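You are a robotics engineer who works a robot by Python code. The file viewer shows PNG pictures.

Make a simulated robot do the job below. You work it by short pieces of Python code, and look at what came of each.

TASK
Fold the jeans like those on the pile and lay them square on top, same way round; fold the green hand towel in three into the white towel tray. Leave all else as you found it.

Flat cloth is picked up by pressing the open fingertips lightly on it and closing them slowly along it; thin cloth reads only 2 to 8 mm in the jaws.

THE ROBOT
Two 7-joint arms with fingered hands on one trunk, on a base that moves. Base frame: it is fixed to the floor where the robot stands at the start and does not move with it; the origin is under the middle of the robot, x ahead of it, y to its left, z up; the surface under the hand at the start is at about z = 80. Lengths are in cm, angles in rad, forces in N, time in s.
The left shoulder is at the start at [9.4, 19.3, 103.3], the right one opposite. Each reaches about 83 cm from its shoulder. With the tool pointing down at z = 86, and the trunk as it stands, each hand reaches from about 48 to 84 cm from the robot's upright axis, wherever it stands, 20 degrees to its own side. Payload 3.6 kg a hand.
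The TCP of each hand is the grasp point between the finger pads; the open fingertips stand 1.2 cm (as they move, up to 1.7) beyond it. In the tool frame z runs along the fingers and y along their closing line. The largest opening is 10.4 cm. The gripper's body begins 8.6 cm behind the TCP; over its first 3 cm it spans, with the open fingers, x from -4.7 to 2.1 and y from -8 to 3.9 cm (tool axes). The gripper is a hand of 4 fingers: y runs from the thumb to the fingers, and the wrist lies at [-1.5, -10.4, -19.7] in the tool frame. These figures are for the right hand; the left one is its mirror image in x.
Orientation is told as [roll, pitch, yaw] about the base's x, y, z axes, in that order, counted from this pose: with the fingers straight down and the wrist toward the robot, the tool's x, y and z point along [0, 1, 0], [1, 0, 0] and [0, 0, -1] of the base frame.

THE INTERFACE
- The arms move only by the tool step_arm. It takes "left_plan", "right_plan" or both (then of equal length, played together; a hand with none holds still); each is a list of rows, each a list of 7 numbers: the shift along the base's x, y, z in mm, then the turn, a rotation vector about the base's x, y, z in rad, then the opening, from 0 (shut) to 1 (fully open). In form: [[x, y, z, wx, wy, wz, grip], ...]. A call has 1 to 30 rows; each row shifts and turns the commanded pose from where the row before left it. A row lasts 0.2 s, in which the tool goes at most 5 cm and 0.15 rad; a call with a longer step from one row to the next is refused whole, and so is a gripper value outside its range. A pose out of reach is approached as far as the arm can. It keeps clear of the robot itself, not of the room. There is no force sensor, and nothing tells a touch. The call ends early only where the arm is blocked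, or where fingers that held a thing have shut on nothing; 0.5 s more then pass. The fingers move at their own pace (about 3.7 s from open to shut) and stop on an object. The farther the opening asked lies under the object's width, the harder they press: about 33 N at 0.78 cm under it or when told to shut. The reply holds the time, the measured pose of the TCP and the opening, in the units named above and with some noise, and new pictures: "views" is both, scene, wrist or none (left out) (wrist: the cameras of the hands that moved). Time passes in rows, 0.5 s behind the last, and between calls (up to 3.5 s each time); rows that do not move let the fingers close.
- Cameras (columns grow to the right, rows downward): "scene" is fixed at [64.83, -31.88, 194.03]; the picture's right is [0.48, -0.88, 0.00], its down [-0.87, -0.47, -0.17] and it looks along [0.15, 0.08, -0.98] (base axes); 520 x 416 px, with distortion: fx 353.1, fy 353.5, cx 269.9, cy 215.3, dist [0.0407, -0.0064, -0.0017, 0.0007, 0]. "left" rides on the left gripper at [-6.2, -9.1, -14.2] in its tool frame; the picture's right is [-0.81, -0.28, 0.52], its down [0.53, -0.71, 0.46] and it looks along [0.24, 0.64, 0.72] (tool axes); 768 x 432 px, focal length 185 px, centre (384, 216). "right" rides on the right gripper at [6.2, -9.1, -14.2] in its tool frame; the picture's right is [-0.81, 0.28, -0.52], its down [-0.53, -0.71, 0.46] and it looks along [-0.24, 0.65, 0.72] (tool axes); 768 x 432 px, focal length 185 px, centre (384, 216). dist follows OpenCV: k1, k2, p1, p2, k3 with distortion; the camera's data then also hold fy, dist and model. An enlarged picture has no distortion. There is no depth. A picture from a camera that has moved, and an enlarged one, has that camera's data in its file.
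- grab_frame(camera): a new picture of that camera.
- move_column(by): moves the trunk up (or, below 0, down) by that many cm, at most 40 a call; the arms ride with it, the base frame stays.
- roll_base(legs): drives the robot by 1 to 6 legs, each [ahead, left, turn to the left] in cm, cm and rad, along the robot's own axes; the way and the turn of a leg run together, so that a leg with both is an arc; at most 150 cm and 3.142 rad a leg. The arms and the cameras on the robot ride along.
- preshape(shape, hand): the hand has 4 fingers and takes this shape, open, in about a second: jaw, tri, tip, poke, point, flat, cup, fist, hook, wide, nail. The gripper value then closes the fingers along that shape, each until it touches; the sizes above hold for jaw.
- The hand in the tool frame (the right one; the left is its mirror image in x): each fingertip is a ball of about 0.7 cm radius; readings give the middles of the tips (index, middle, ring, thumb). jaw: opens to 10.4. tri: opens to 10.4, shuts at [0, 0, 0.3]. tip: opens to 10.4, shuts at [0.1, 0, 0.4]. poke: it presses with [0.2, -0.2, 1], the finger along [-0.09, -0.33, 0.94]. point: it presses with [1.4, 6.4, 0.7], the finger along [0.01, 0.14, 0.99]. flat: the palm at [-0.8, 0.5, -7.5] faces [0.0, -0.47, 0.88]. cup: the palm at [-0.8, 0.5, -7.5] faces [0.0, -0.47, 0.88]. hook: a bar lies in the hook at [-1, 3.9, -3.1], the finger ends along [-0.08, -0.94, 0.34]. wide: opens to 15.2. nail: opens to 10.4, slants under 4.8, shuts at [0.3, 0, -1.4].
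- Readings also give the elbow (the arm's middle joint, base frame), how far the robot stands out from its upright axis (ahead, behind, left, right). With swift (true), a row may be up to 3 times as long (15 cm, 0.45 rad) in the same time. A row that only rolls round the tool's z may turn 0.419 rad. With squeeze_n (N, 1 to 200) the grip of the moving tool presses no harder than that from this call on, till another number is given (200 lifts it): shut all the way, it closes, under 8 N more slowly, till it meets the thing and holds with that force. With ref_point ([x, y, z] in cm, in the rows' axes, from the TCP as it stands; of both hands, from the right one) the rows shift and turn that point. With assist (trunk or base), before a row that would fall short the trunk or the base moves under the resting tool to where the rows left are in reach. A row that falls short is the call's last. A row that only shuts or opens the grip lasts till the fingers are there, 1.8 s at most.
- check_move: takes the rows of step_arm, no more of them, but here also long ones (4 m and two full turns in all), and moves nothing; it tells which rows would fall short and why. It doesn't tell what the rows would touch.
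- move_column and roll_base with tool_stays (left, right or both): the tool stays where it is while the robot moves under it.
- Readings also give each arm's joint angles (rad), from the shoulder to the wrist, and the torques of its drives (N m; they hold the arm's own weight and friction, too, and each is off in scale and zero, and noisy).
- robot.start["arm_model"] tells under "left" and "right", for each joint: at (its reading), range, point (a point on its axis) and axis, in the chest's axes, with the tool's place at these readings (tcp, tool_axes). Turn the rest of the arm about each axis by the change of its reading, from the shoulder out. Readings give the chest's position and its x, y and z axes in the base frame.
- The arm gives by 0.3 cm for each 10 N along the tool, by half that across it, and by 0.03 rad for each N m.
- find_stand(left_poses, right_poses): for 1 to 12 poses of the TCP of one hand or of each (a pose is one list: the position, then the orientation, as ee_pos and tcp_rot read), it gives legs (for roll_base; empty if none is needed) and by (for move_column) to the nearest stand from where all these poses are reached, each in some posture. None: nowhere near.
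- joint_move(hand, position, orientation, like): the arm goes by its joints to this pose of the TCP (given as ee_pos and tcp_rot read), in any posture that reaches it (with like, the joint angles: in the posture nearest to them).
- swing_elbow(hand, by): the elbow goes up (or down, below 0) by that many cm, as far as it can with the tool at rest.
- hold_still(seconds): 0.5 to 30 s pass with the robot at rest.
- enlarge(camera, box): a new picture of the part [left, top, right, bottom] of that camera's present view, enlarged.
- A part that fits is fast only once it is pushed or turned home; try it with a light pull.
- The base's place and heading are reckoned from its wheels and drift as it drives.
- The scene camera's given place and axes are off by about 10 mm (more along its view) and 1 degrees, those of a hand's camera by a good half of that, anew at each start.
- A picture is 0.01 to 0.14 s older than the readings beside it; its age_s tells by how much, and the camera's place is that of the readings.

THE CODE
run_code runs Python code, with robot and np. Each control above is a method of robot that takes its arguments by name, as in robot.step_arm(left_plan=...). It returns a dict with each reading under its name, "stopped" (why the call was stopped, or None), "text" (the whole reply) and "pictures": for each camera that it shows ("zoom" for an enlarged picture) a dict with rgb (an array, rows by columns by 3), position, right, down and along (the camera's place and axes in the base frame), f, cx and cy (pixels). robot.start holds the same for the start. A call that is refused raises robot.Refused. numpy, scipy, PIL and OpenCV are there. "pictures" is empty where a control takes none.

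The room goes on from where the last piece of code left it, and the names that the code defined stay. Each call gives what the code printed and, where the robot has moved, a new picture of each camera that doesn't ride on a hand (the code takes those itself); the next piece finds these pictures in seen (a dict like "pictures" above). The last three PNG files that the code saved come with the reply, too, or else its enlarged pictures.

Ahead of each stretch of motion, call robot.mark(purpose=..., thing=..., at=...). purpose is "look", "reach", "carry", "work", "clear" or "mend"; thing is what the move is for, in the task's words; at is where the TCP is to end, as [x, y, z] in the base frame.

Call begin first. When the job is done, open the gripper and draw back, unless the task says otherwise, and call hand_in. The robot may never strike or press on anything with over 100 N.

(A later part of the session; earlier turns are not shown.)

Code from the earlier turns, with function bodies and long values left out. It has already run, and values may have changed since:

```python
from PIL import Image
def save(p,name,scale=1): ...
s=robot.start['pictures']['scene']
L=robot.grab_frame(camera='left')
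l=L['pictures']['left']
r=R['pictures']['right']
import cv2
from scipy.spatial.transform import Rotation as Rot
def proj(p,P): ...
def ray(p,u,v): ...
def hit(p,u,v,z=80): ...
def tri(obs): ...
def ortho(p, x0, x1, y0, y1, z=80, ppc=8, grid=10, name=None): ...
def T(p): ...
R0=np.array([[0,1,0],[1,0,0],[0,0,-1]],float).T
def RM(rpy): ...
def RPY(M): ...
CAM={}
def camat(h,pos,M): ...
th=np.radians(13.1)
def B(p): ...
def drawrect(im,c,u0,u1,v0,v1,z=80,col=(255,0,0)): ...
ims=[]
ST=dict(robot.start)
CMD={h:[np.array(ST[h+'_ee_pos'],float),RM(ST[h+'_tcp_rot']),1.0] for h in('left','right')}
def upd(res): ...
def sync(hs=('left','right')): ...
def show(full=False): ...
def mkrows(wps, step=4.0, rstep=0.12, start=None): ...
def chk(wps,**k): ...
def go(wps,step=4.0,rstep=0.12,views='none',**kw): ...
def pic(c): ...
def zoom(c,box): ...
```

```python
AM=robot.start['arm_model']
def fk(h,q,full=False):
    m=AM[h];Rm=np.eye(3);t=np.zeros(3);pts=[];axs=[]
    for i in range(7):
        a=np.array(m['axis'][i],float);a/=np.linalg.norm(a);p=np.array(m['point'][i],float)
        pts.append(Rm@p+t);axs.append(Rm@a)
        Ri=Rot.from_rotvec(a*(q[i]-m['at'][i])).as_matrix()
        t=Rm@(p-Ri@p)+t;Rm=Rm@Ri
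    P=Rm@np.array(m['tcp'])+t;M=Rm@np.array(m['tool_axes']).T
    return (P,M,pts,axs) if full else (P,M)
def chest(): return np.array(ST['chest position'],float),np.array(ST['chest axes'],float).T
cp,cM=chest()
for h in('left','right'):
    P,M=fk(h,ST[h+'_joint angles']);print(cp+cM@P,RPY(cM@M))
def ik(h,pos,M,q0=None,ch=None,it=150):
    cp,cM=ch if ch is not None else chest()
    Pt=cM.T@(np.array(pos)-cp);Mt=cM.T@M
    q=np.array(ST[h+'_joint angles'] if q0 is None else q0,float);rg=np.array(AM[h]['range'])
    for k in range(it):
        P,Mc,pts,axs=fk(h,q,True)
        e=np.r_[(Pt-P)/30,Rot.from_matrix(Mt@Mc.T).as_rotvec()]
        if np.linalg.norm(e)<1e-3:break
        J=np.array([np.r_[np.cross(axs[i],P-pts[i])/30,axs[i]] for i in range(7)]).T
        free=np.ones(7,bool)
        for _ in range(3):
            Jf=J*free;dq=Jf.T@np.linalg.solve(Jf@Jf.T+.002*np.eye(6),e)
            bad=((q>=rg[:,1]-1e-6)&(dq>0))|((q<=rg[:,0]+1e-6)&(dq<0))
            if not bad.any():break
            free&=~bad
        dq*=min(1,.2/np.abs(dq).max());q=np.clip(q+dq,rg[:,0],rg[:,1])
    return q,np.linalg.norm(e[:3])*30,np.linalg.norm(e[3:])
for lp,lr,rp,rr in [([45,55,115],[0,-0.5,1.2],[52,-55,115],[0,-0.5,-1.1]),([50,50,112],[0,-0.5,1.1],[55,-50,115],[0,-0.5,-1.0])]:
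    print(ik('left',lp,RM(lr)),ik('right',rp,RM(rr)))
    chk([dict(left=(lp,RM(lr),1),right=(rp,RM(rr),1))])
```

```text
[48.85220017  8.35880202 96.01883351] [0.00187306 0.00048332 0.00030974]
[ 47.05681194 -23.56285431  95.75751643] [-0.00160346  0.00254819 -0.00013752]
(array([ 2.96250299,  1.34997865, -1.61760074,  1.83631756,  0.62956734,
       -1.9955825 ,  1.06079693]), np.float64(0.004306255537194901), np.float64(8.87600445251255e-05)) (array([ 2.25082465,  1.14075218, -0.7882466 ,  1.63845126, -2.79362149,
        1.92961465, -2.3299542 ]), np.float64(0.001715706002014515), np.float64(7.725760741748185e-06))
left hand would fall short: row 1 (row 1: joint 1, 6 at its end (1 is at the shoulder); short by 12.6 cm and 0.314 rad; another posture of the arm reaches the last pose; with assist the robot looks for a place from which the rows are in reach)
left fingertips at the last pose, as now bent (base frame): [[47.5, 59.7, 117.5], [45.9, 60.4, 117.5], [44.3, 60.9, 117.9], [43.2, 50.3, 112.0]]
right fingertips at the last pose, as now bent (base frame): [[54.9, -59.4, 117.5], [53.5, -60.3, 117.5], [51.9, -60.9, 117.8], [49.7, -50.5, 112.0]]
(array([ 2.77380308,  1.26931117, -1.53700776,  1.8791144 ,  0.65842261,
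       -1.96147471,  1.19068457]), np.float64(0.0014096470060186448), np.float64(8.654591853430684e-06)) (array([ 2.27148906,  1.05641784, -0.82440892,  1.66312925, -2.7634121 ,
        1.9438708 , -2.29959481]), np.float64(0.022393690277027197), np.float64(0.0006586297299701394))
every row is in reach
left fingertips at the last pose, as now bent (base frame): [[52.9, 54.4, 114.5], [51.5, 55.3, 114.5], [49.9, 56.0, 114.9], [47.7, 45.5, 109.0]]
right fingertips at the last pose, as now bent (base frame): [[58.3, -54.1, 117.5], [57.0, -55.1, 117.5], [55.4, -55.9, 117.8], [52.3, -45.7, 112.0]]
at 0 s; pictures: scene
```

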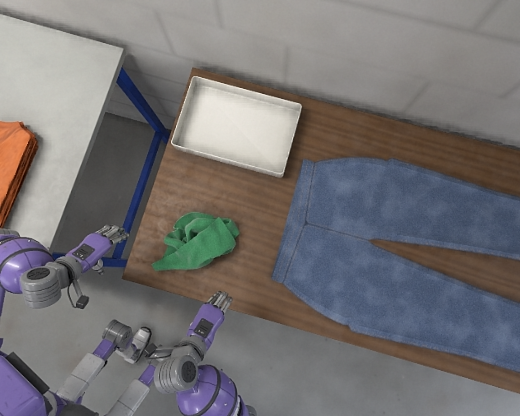

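```python
robot.mark(purpose='look',thing='pile of jeans',at=[55,-50,115])
res=go([dict(right=([55,-50,115],RM([0,-0.5,-1.0]),1))],step=3.5)
show(True)
r1=pic('right');save(r1,'r.png',2)
```

```text
left T [49.5 -3.  96. ] pos [48.89, 8.34, 96.02] rot [0.0, 0.0, 0.0] w 10.36 err [ 0.01 -0.01 -0.02] elb [ 43.5  25.3 100.8]
   q [2.047, 0.585, -0.932, 2.18, 1.07, -2.007, 1.265] tau [14.07, -0.23, 7.02, -1.67, -0.48, 0.25, 0.14]
right T [ 42.2 -61.2 115.1] pos [54.94, -50.08, 115.1] rot [-0.005, -0.497, -0.998] w 10.38 err [-0.06 -0.08  0.1 ] elb [ 13.1 -50.6 109.1]
   q [2.505, 1.124, -1.154, 1.656, -2.604, 1.885, -2.178] tau [10.34, -4.39, 6.51, 0.55, -0.86, -0.43, 0.02]
base [0.1, -0.14, -0.001] [ 0.1 -0.2] trunk [-26.0, 27.6] chest [  7.6  -1.8 104.5] out [59.0, 29.0, 42.0, 57.0] stopped None t 2.5
at 2 s; pictures: scene, r.png
```

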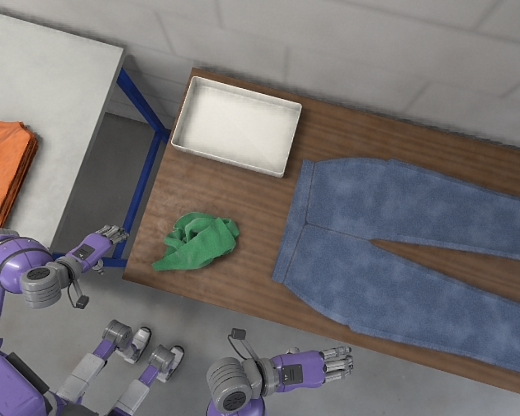

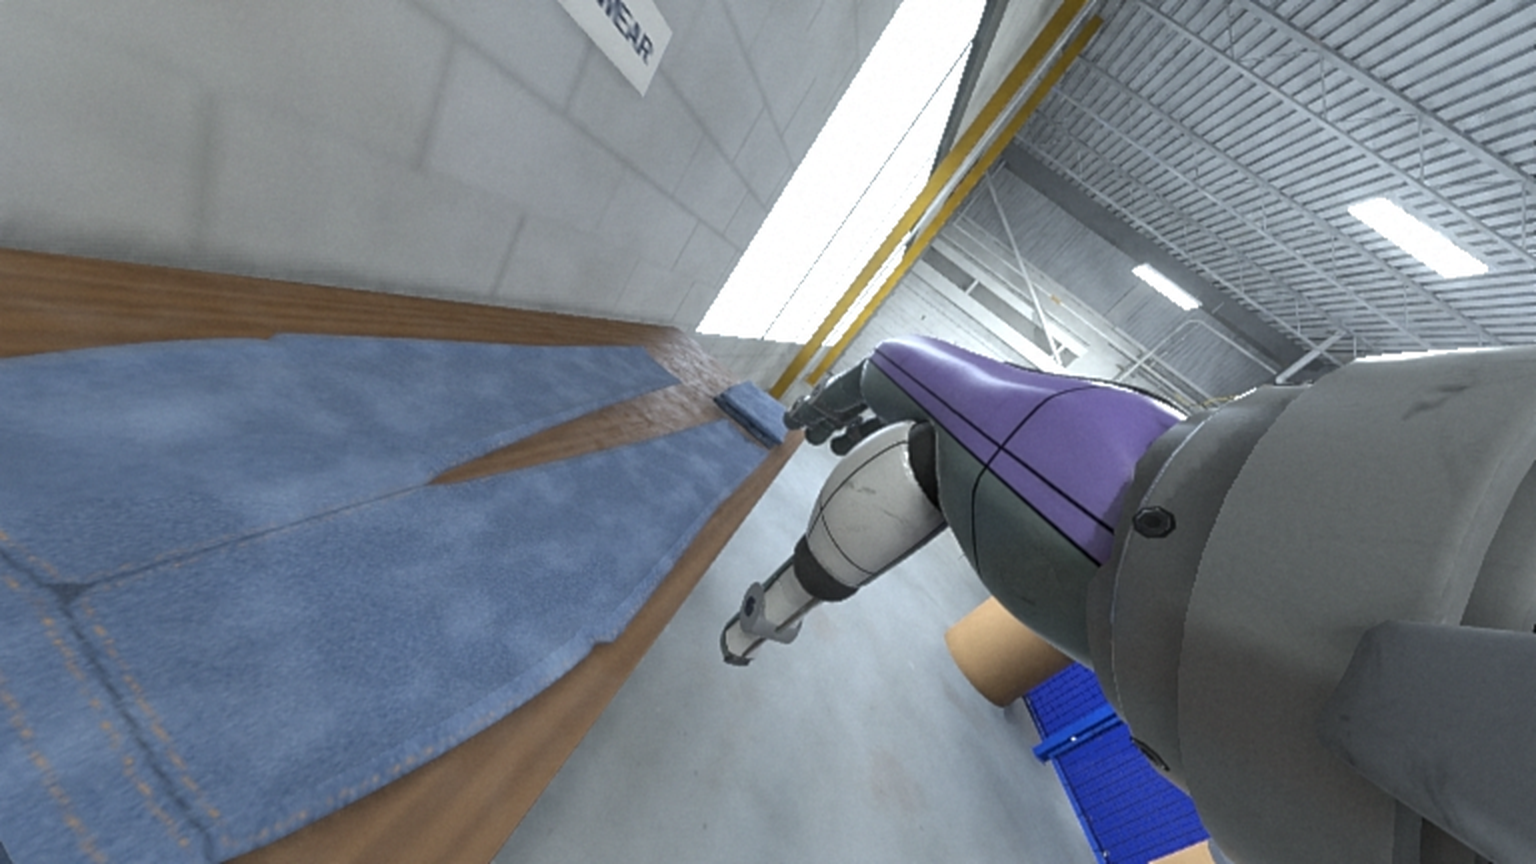

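```python
def orthoT(p,u0,u1,v0,v1,z=80,ppc=8,grid=10,name=None):
    c,s_=np.cos(th),np.sin(th);Q=np.array([[c,s_,0],[-s_,c,0],[0,0,1]])
    p2=dict(p)
    for k in('position','right','down','along'): p2[k]=Q@p[k]
    return ortho(p2,u0,u1,v0,v1,z,ppc,grid,name)
z1=zoom('right',[335,170,415,235]);save(z1,'z.png',1.5)
orthoT(r1,30,130,-215,-30,80,8,name='o.png')
orthoT(s,30,130,-150,10,80,8,name='o2.png')
```

```text
at 2 s; pictures: z.png, o.png, o2.png
```

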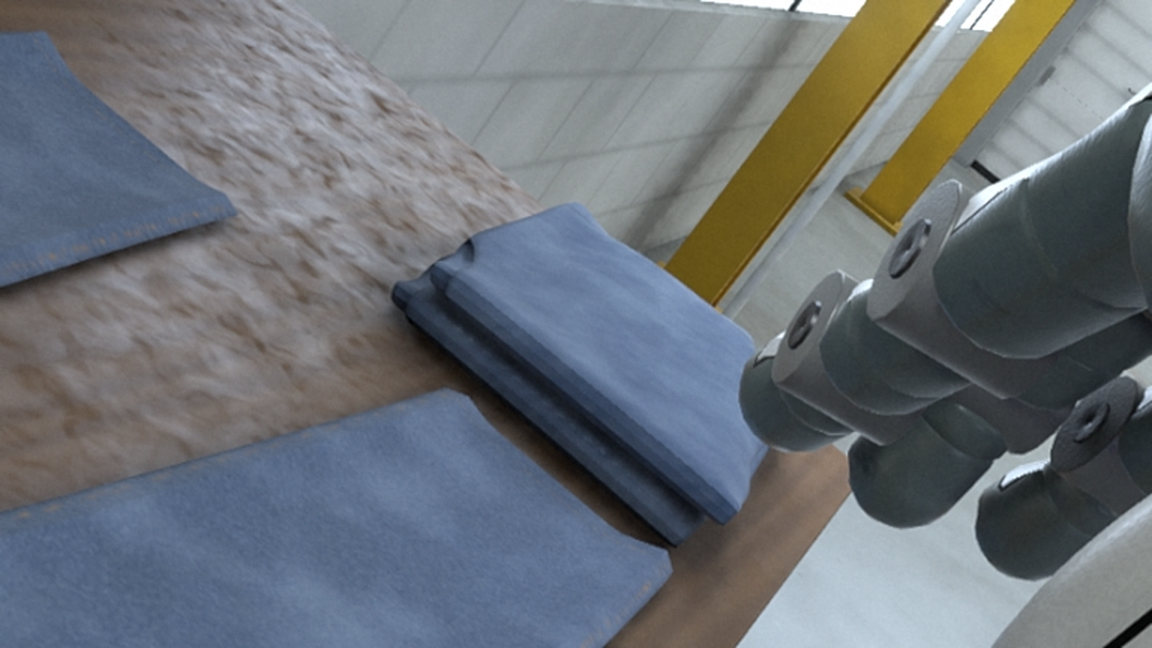

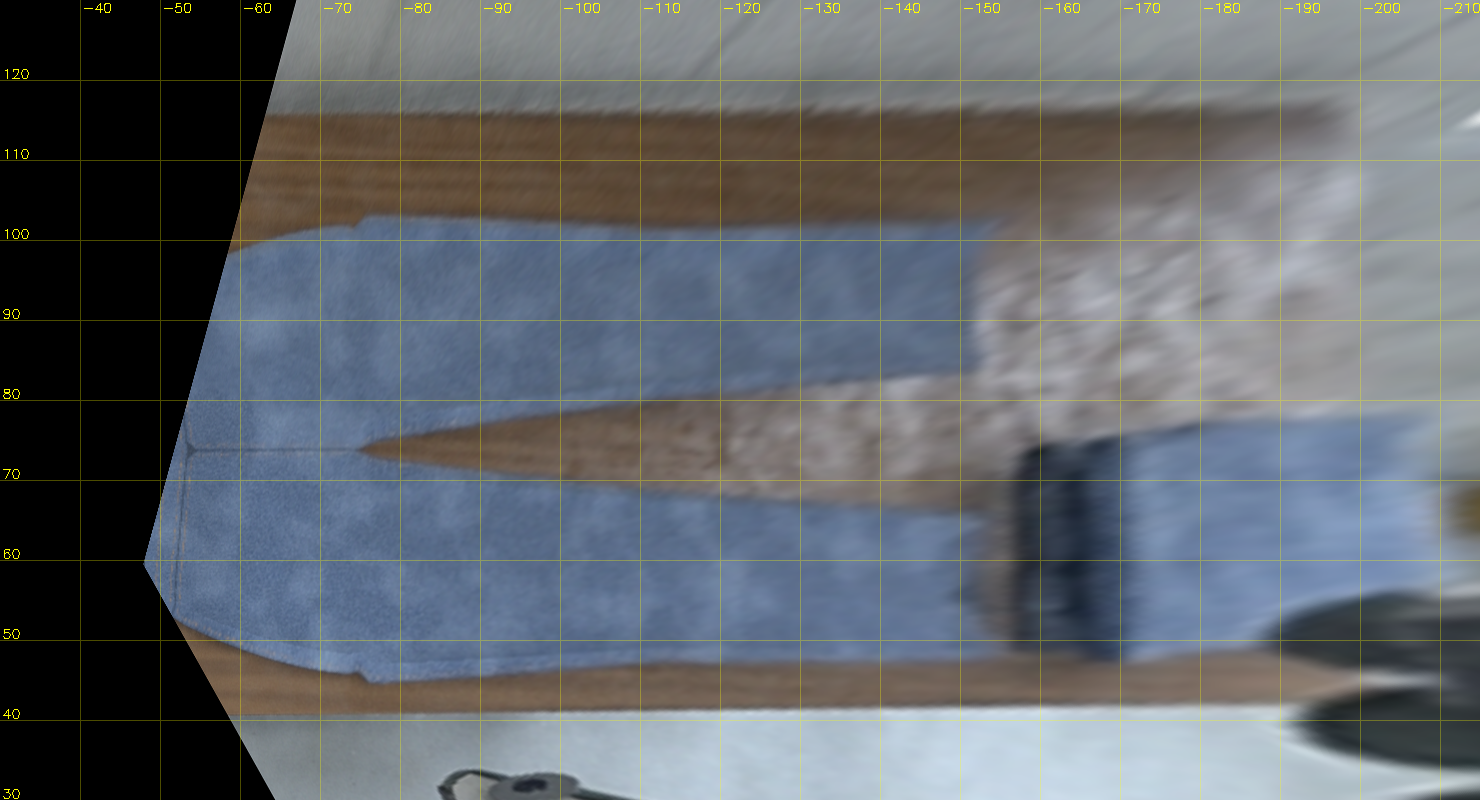

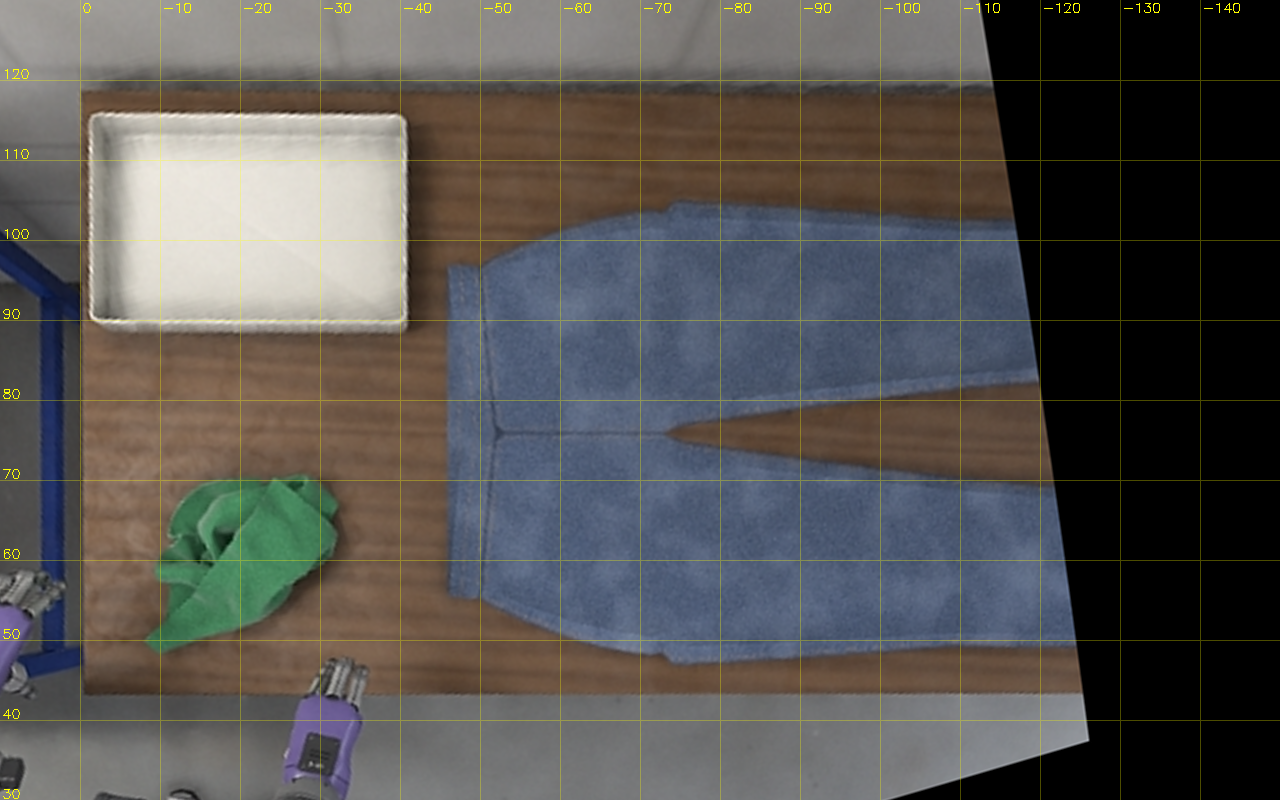

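```python
print(T(r1['position']))
def RT(roll,pitch,yaw): return RM([roll,pitch,yaw+th])
def pose(uvz,rpy): return [*map(float,B(uvz)),rpy[0],rpy[1],rpy[2]+th]
for (lv,rv,yw,pt) in [(-52,-146,0,0),(-55,-143,0.3,-0.3),(-58,-140,0,-0.4)]:
    res=robot.find_stand(left_poses=[pose([95,lv,81],[0,pt,yw]),pose([75,lv,102],[0,pt,yw]),pose([54,lv,83],[0,pt,yw])],right_poses=[pose([100,rv,81],[0,pt,-yw]),pose([75,rv,105],[0,pt,-yw]),pose([50,rv,83],[0,pt,-yw])])
    print(res['text'])
```

```text
[ 43.1 -45.3 123.2]
legs: [[60.0, -82.5, 0.0], [0.0, 0.0, 0.262]]
by: 10.0
legs: [[60.0, -90.0, 0.0], [0.0, 0.0, 0.262]]
by: 10.0
legs: [[52.5, -90.0, 0.0], [0.0, 0.0, 0.262]]
by: 0.0
at 2 s; pictures: scene
```

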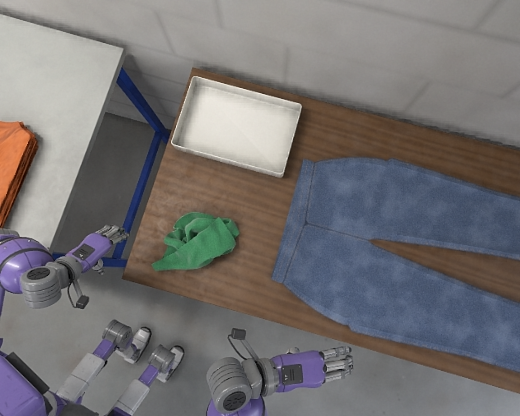

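```python
z2=zoom('scene',[0,280,200,416]);save(z2,'z.png',2.2)
print(hit(r,160/2,820/2,5),hit(r,320/2,853/2,5),hit(l,1258/2,856/2,5))
```

```text
[9.60500128 9.70310258 5.        ] [ 9.95344373 -9.99550769  5.        ] [10.59831583 -9.82090856  5.        ]
at 2 s; pictures: z.png
```

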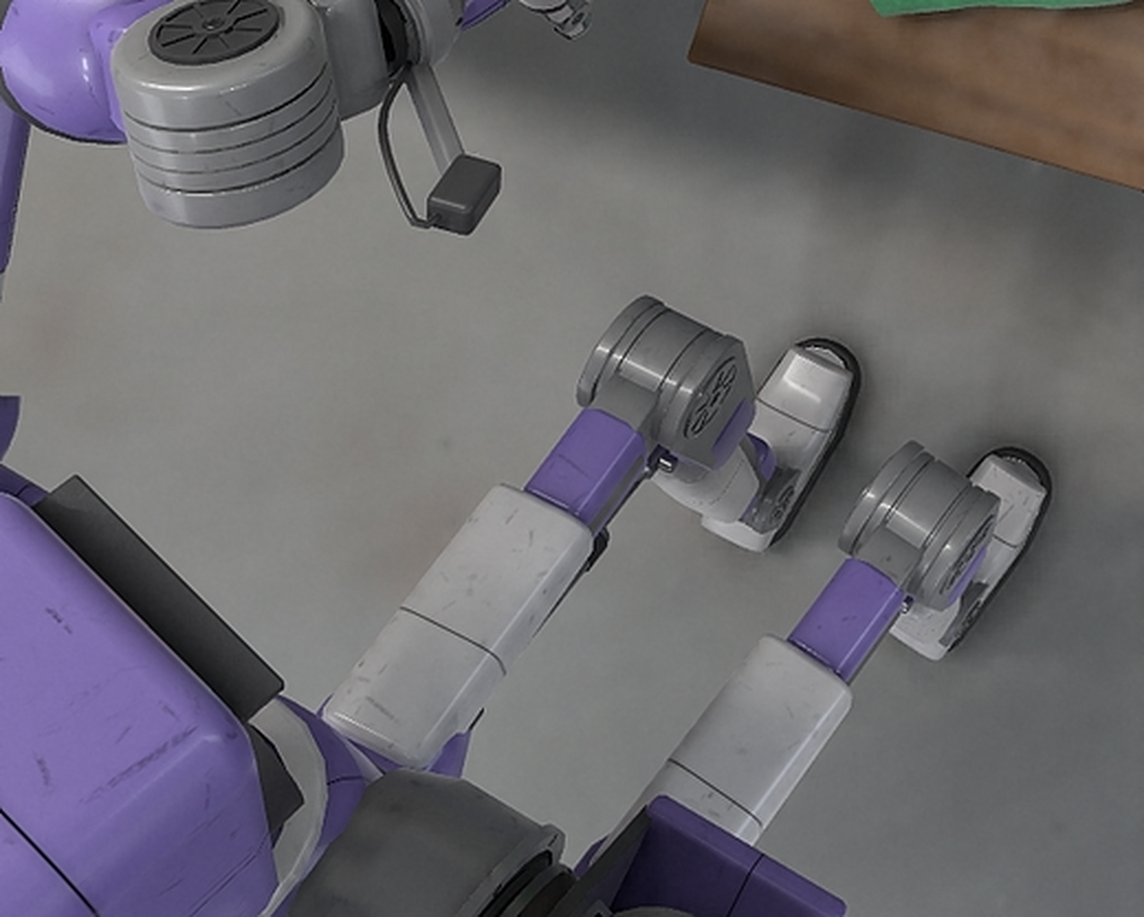

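```python
def base(): return np.array(ST['robot x, y, heading'],float)
def legto(u,v,head,cur=None):
    # one leg (arc) that ends at table coords u,v with absolute heading head
    x,y,h=base() if cur is None else cur
    g=B([u,v]);d=g-np.array([x,y]);dl=np.array([d[0]*np.cos(h)+d[1]*np.sin(h),-d[0]*np.sin(h)+d[1]*np.cos(h)])
    a=head-h
    if abs(a)>1e-4:
        A=np.array([[np.sin(a),-(1-np.cos(a))],[1-np.cos(a),np.sin(a)]])/a
        dl=np.linalg.solve(A,dl)
    return [float(dl[0]),float(dl[1]),float(a)]
def drive(legs,**kw):
    res=upd(robot.roll_base(legs=legs,**kw));sync();return res
lg=legto(-3,-103,0.0);print(lg)
robot.mark(purpose='reach',thing='jeans',at=[float(55+lg[0]),float(-50+lg[1]),115])
res=drive([lg]);show()
r2=pic('right');save(r2,'r.png',2);l2=pic('left');save(l2,'l.png',2)
```

```text
[20.373584809839304, -100.84930856871397, 0.001]
left T [  46.8 -104.8   96. ] pos [69.36, -91.48, 96.02] rot [0.0, 0.0, 0.009] w 10.36 err [0. 0. 0.] elb [ 40.6 -76.6 100.8]
right T [  40.  -163.1  115. ] pos [75.92, -149.79, 115.05] rot [-0.005, -0.499, -0.988] w 10.38 err [0. 0. 0.] elb [  10.8 -152.7  109.1]
base [20.28, -99.85, 0.011] [  -2.9 -101.8] trunk [-26.0, 27.6] chest [   4.9 -104.   104.5] out [60.0, 29.0, 42.0, 57.0] stopped None t 11.7
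at 12 s; pictures: scene, r.png, l.png
```

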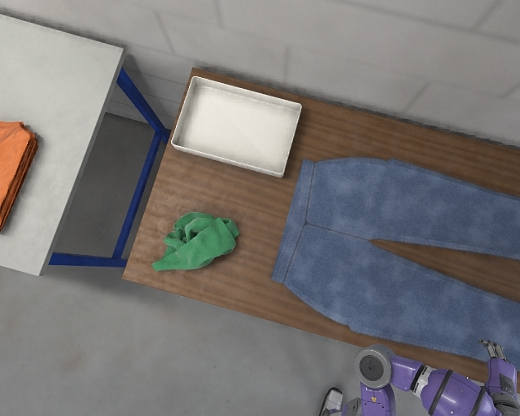

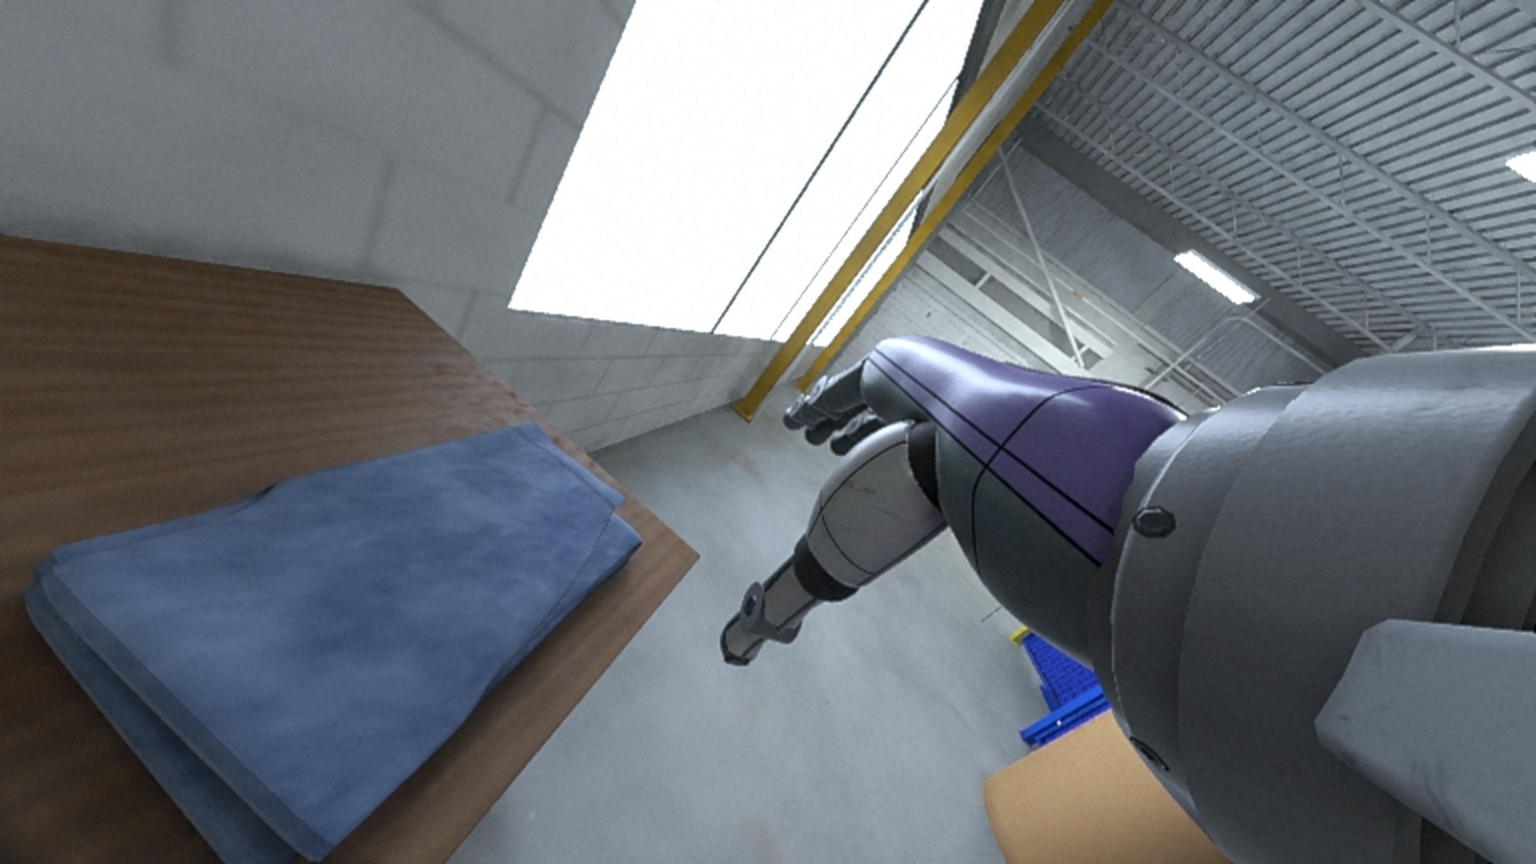

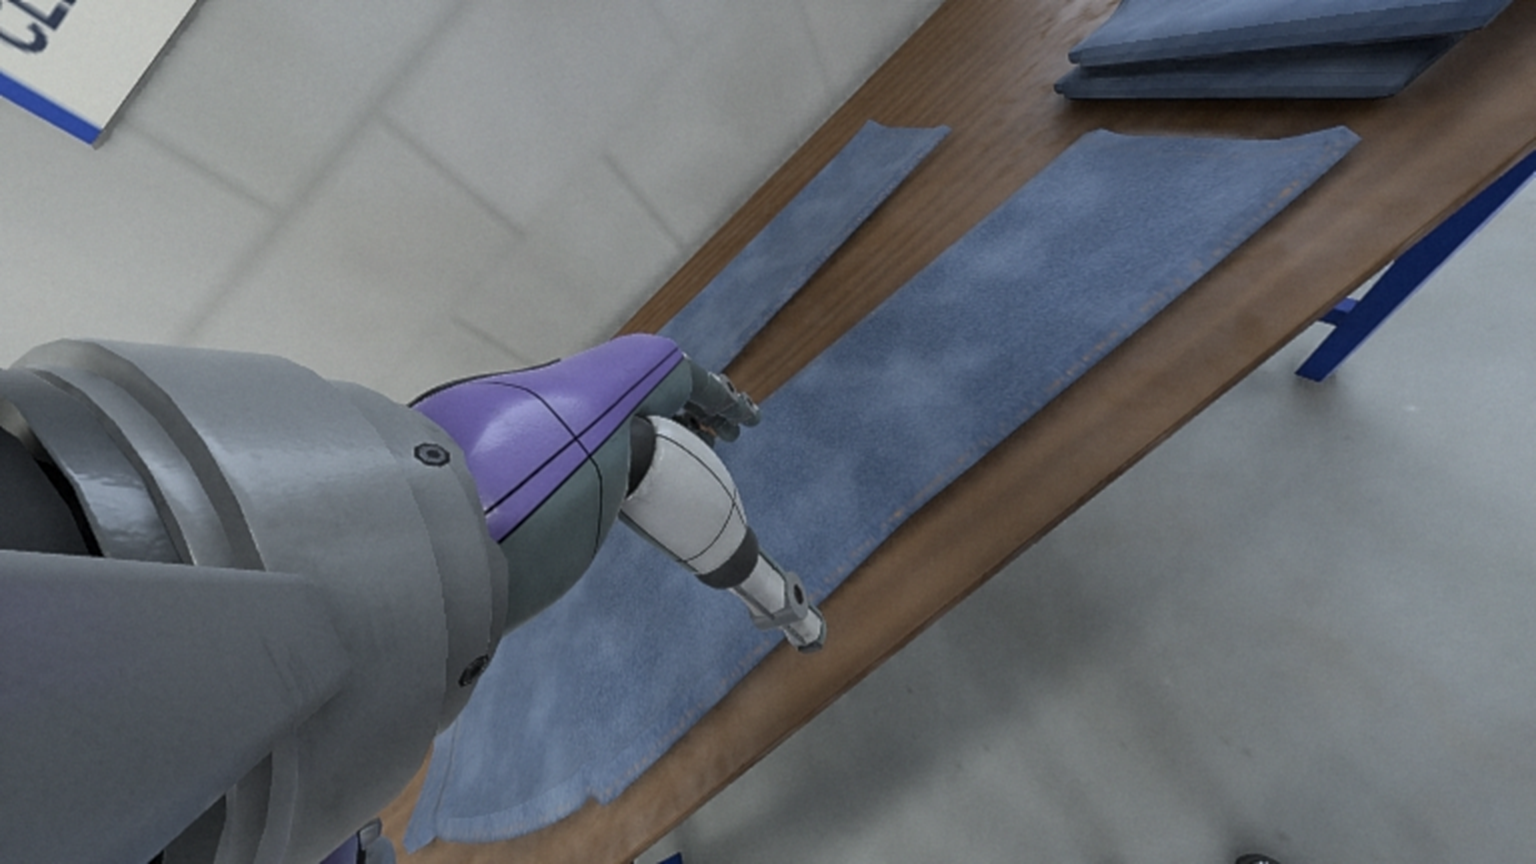

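```python
z3=zoom('right',[0,190,350,432]);save(z3,'z.png',2)
z4=zoom('right',[220,195,350,350]);save(z4,'z2.png',2)
orthoT(z3,35,90,-205,-145,85,18,grid=5,name='o.png')
print(T(r2['position']))
```

```text
[  40.8 -147.1  123.1]
at 12 s; pictures: z.png, z2.png, o.png
```

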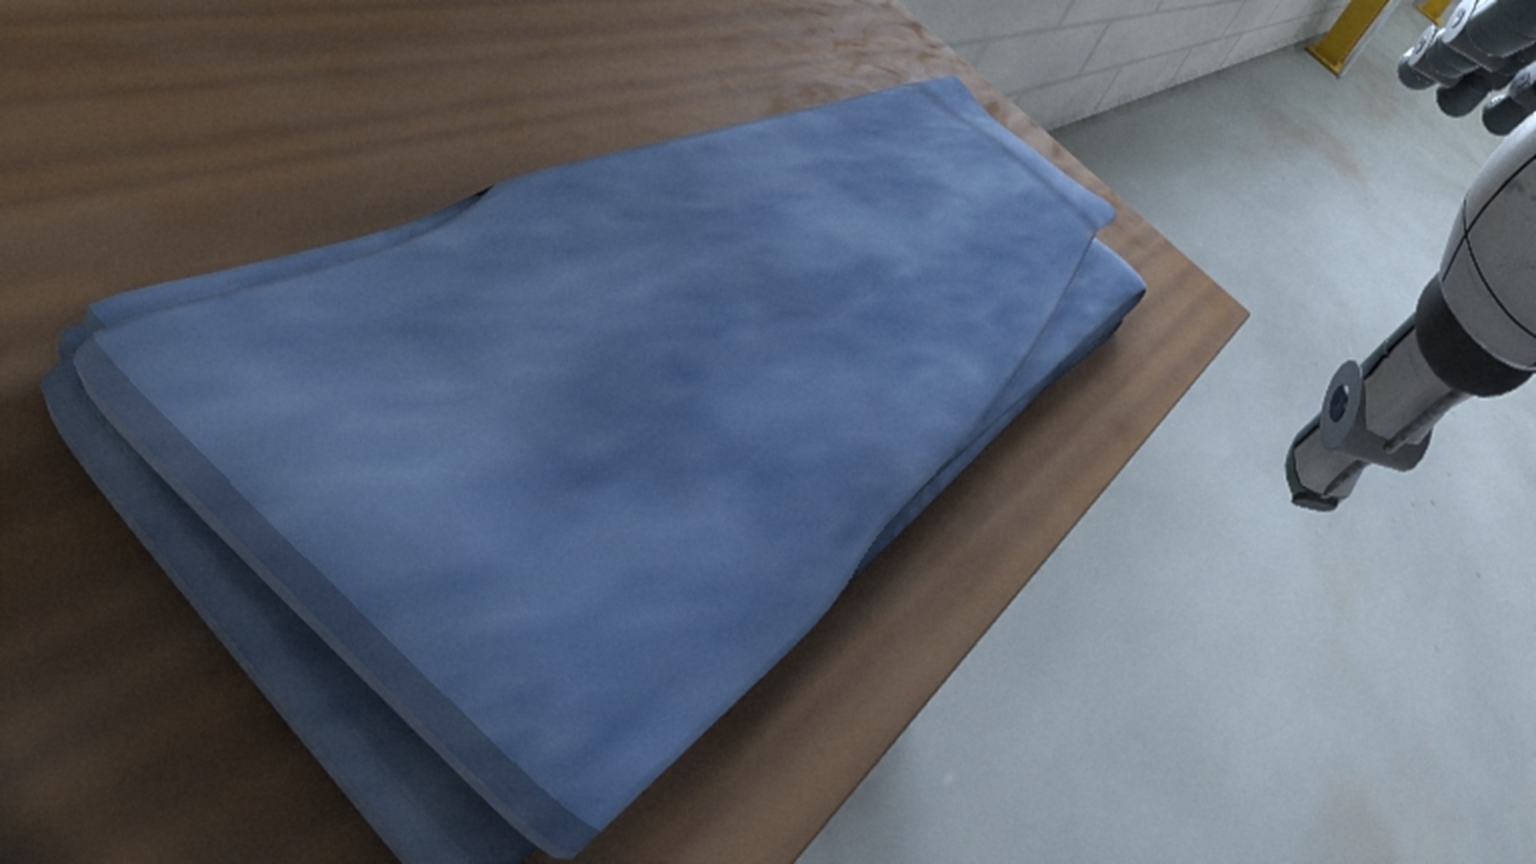

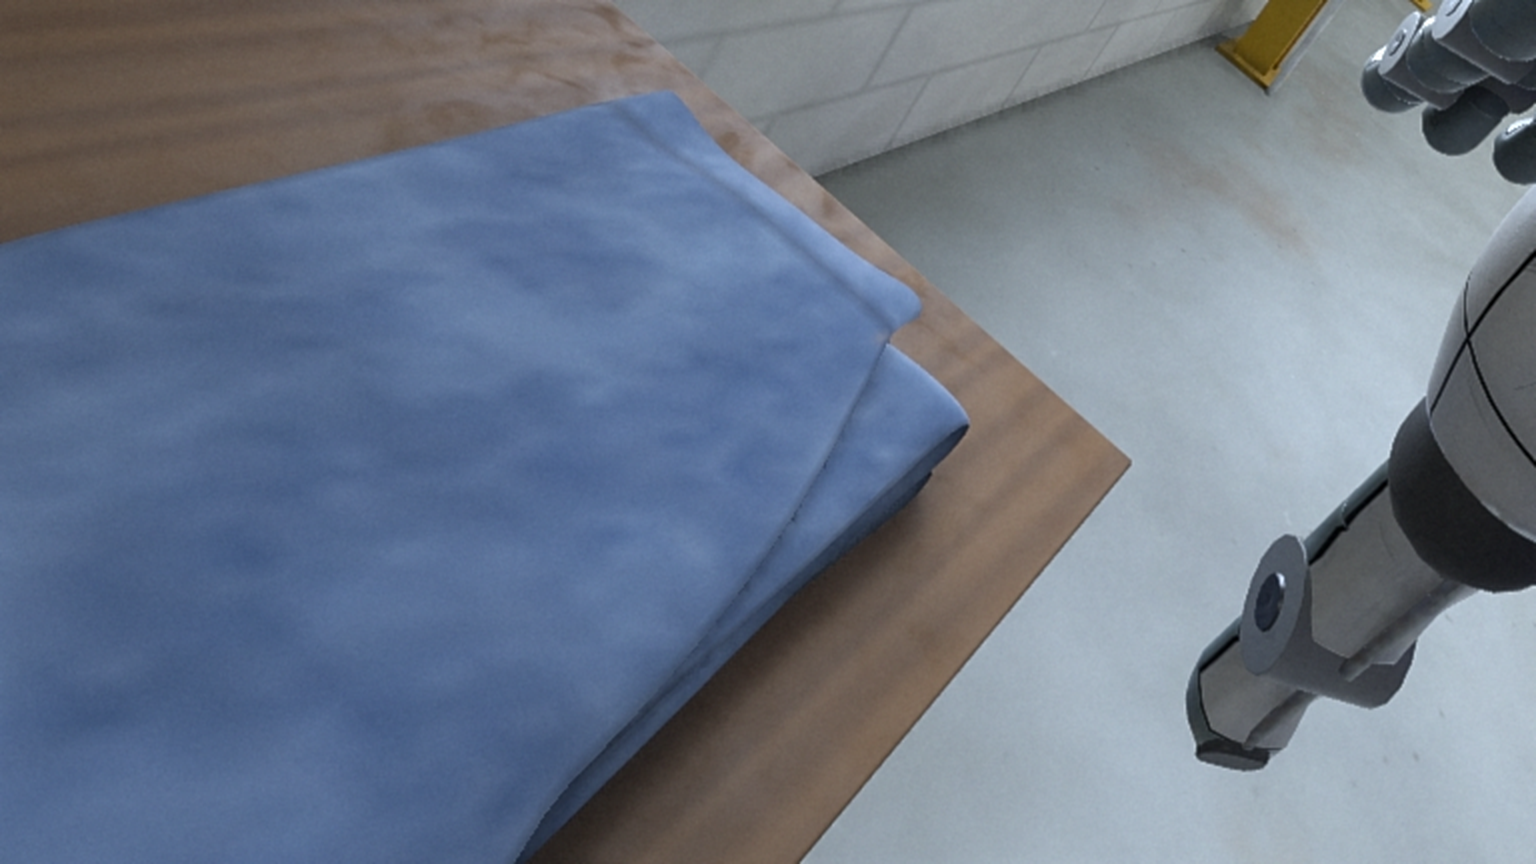

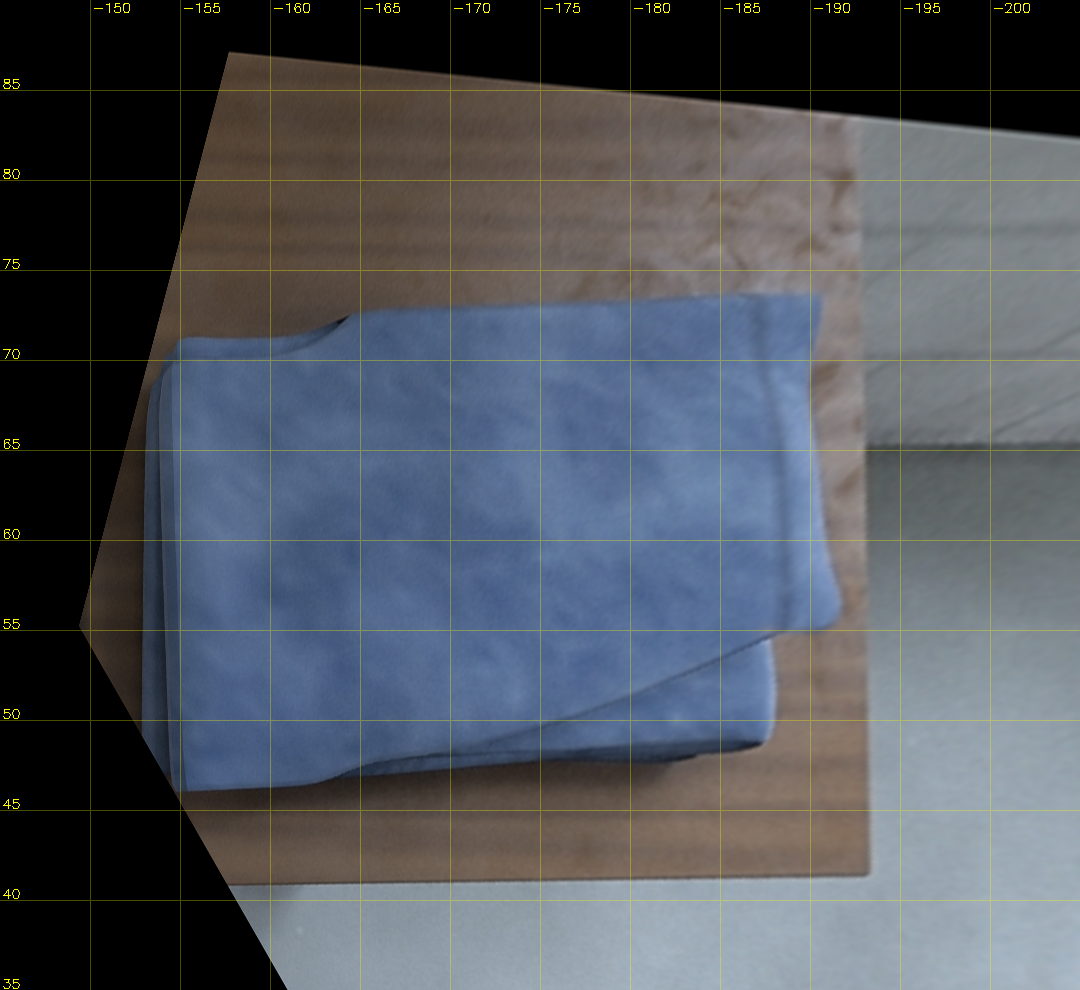

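```python
z5=zoom('left',[510,0,768,90]);save(z5,'z.png',2)
z6=zoom('left',[515,0,620,60]);save(z6,'z2.png',2)
z7=zoom('left',[660,0,768,75]);save(z7,'z3.png',2)
```

```text
at 12 s; pictures: z.png, z2.png, z3.png
```

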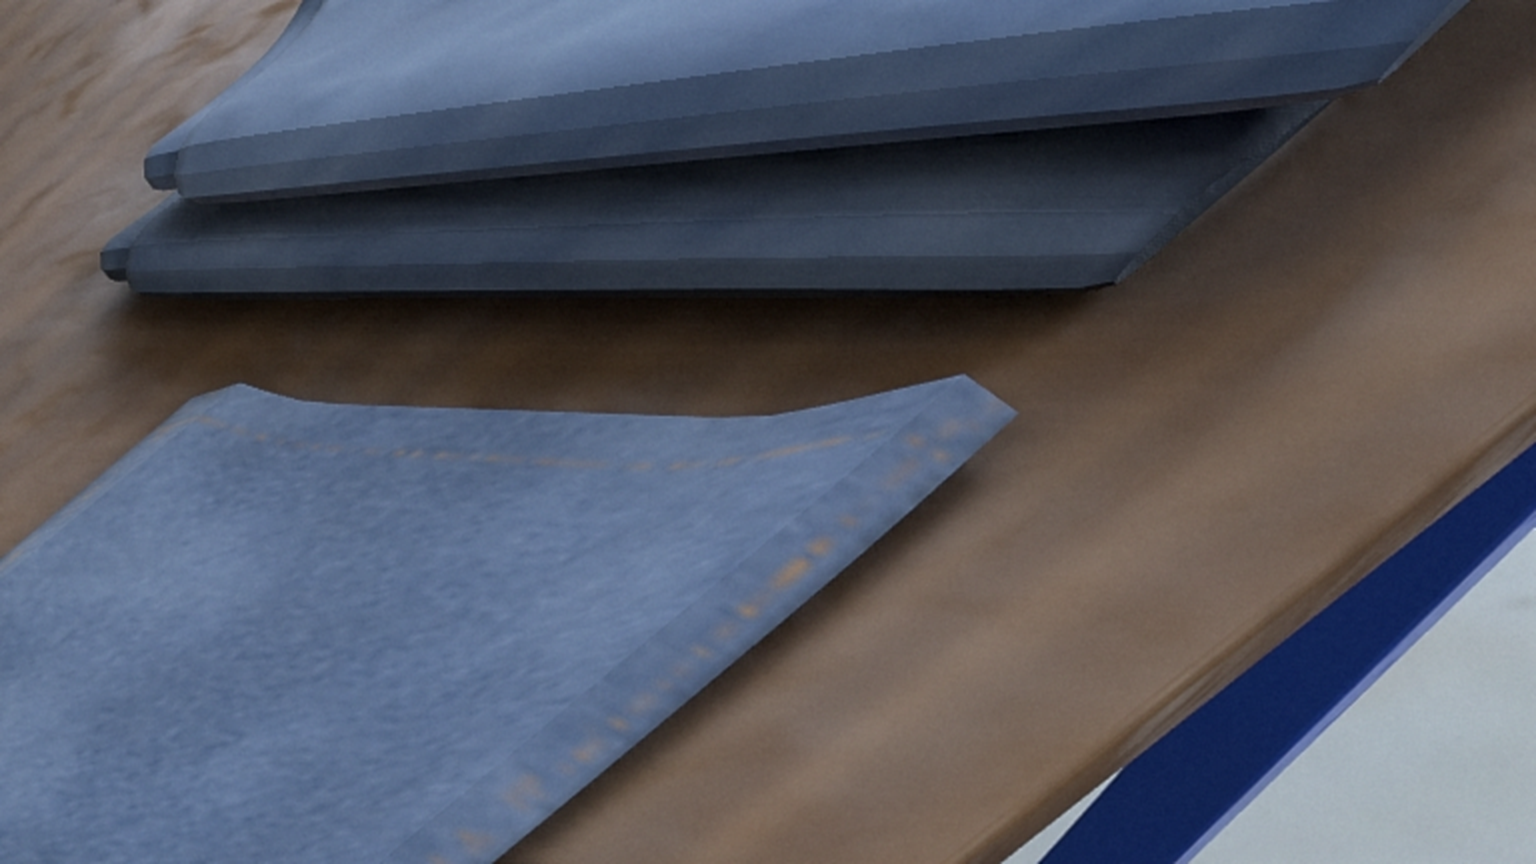

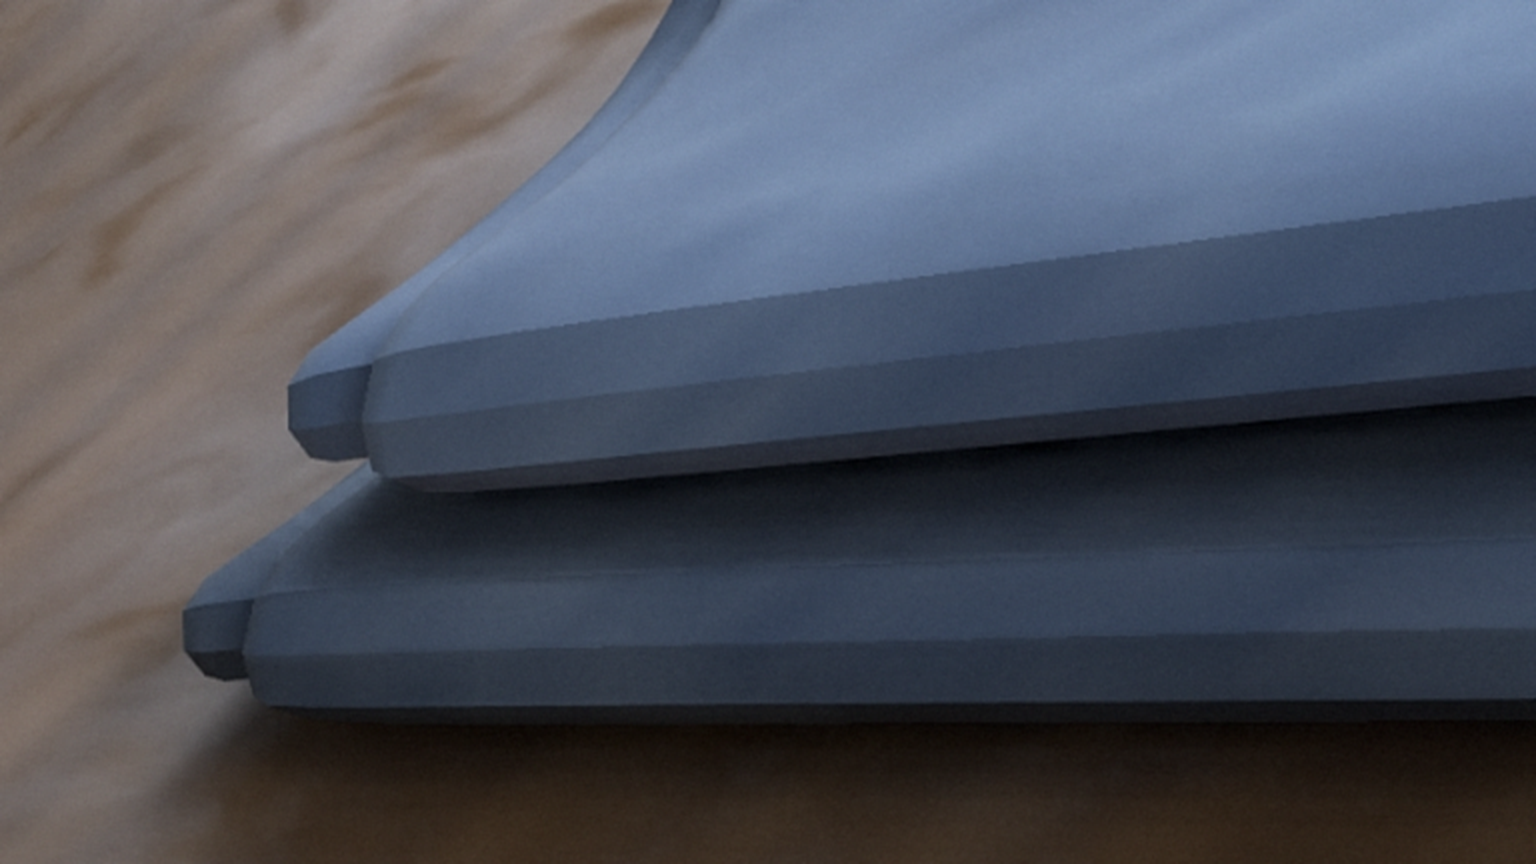

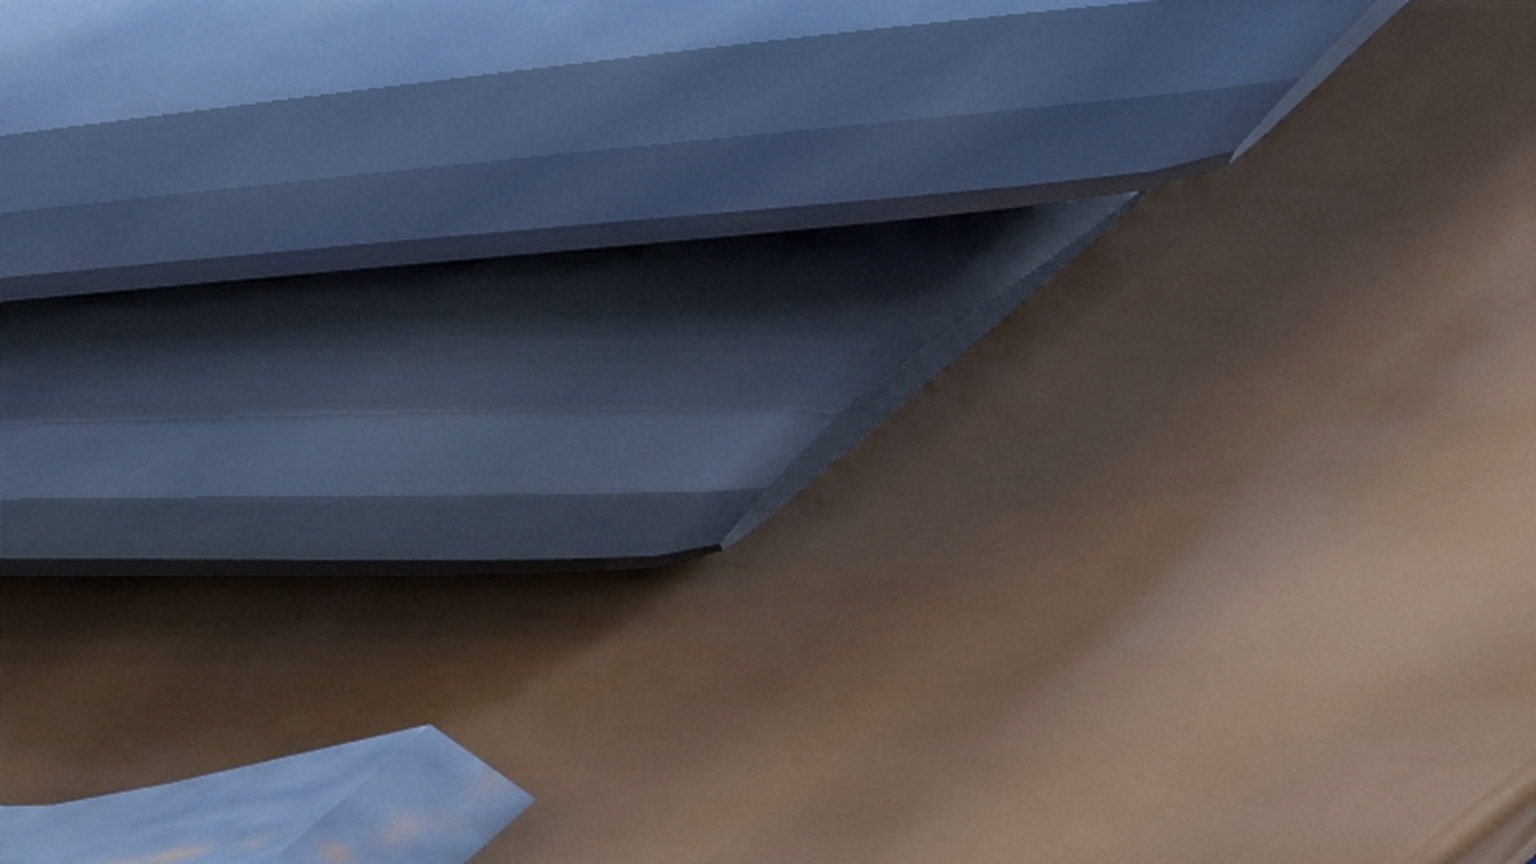

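```python
def tT(obs):
    X,e=tri(obs);return T(X),e
print('pile near-left',tT([(z3,575/2,857/2),(z7,1231/2,162/2)]))
print('pile far-left crease',tT([(z3,97/2,335/2),(z6,380/2,357/2)]))
print('pile far-left outer',tT([(z3,92/2,303/2),(z6,306/2,355/2)]))
print('lower far-left',tT([(z3,66/2,330/2),(z6,203/2,580/2)]))
print('table corner R',tT([(z4,1131/2,461/2),(z1,849/1.5,452/1.5)]))
print('near hem outer',tT([(z5,1018/2,412/2),(z1,672/1.5,572/1.5)]),tT([(z5,965/2,374/2),(z1,668/1.5,550/1.5)]))
print('near hem inner',tT([(z5,240/2,383/2),(z1,468/1.5,396/1.5)]))
print('far hem inner',tT([(l2,950/2,127/2),(z1,237/1.5,213/1.5)]))
print('far hem outer',tT([(l2,870/2,121/2),(z1,47/1.5,33/1.5)]))
print('hip step',tT([(l2,603/2,806/2),(r1,611/2,641/2)]))
s2=seen['scene']
orthoT(l2,30,130,-200,-30,80.5,8,name='o.png')
```

```text
pile near-left (array([  46.7, -155.3,   82.5]), [0.36, 0.36])
pile far-left crease (array([  70.6, -154.8,   84.1]), [0.18, 0.18])
pile far-left outer (array([  72. , -155.1,   84.1]), [0.13, 0.13])
lower far-left (array([  73.2, -154.9,   81.4]), [0.16, 0.16])
table corner R (array([  42.4, -198.1,   81. ]), [1.06, 1.06])
near hem outer (array([  46.7, -146. ,   82.8]), [0.14, 0.14]) (array([  47.6, -145.7,   83.8]), [0.18, 0.18])
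near hem inner (array([  62.9, -147.2,   82.4]), [0.26, 0.26])
far hem inner (array([  81.4, -147.7,   81.7]), [0.09, 0.09])
far hem outer (array([  98. , -148.2,   82.2]), [0.33, 0.33])
hip step (array([ 45.1, -75.3,  81.3]), [0.44, 0.44])
at 12 s; pictures: o.png
```

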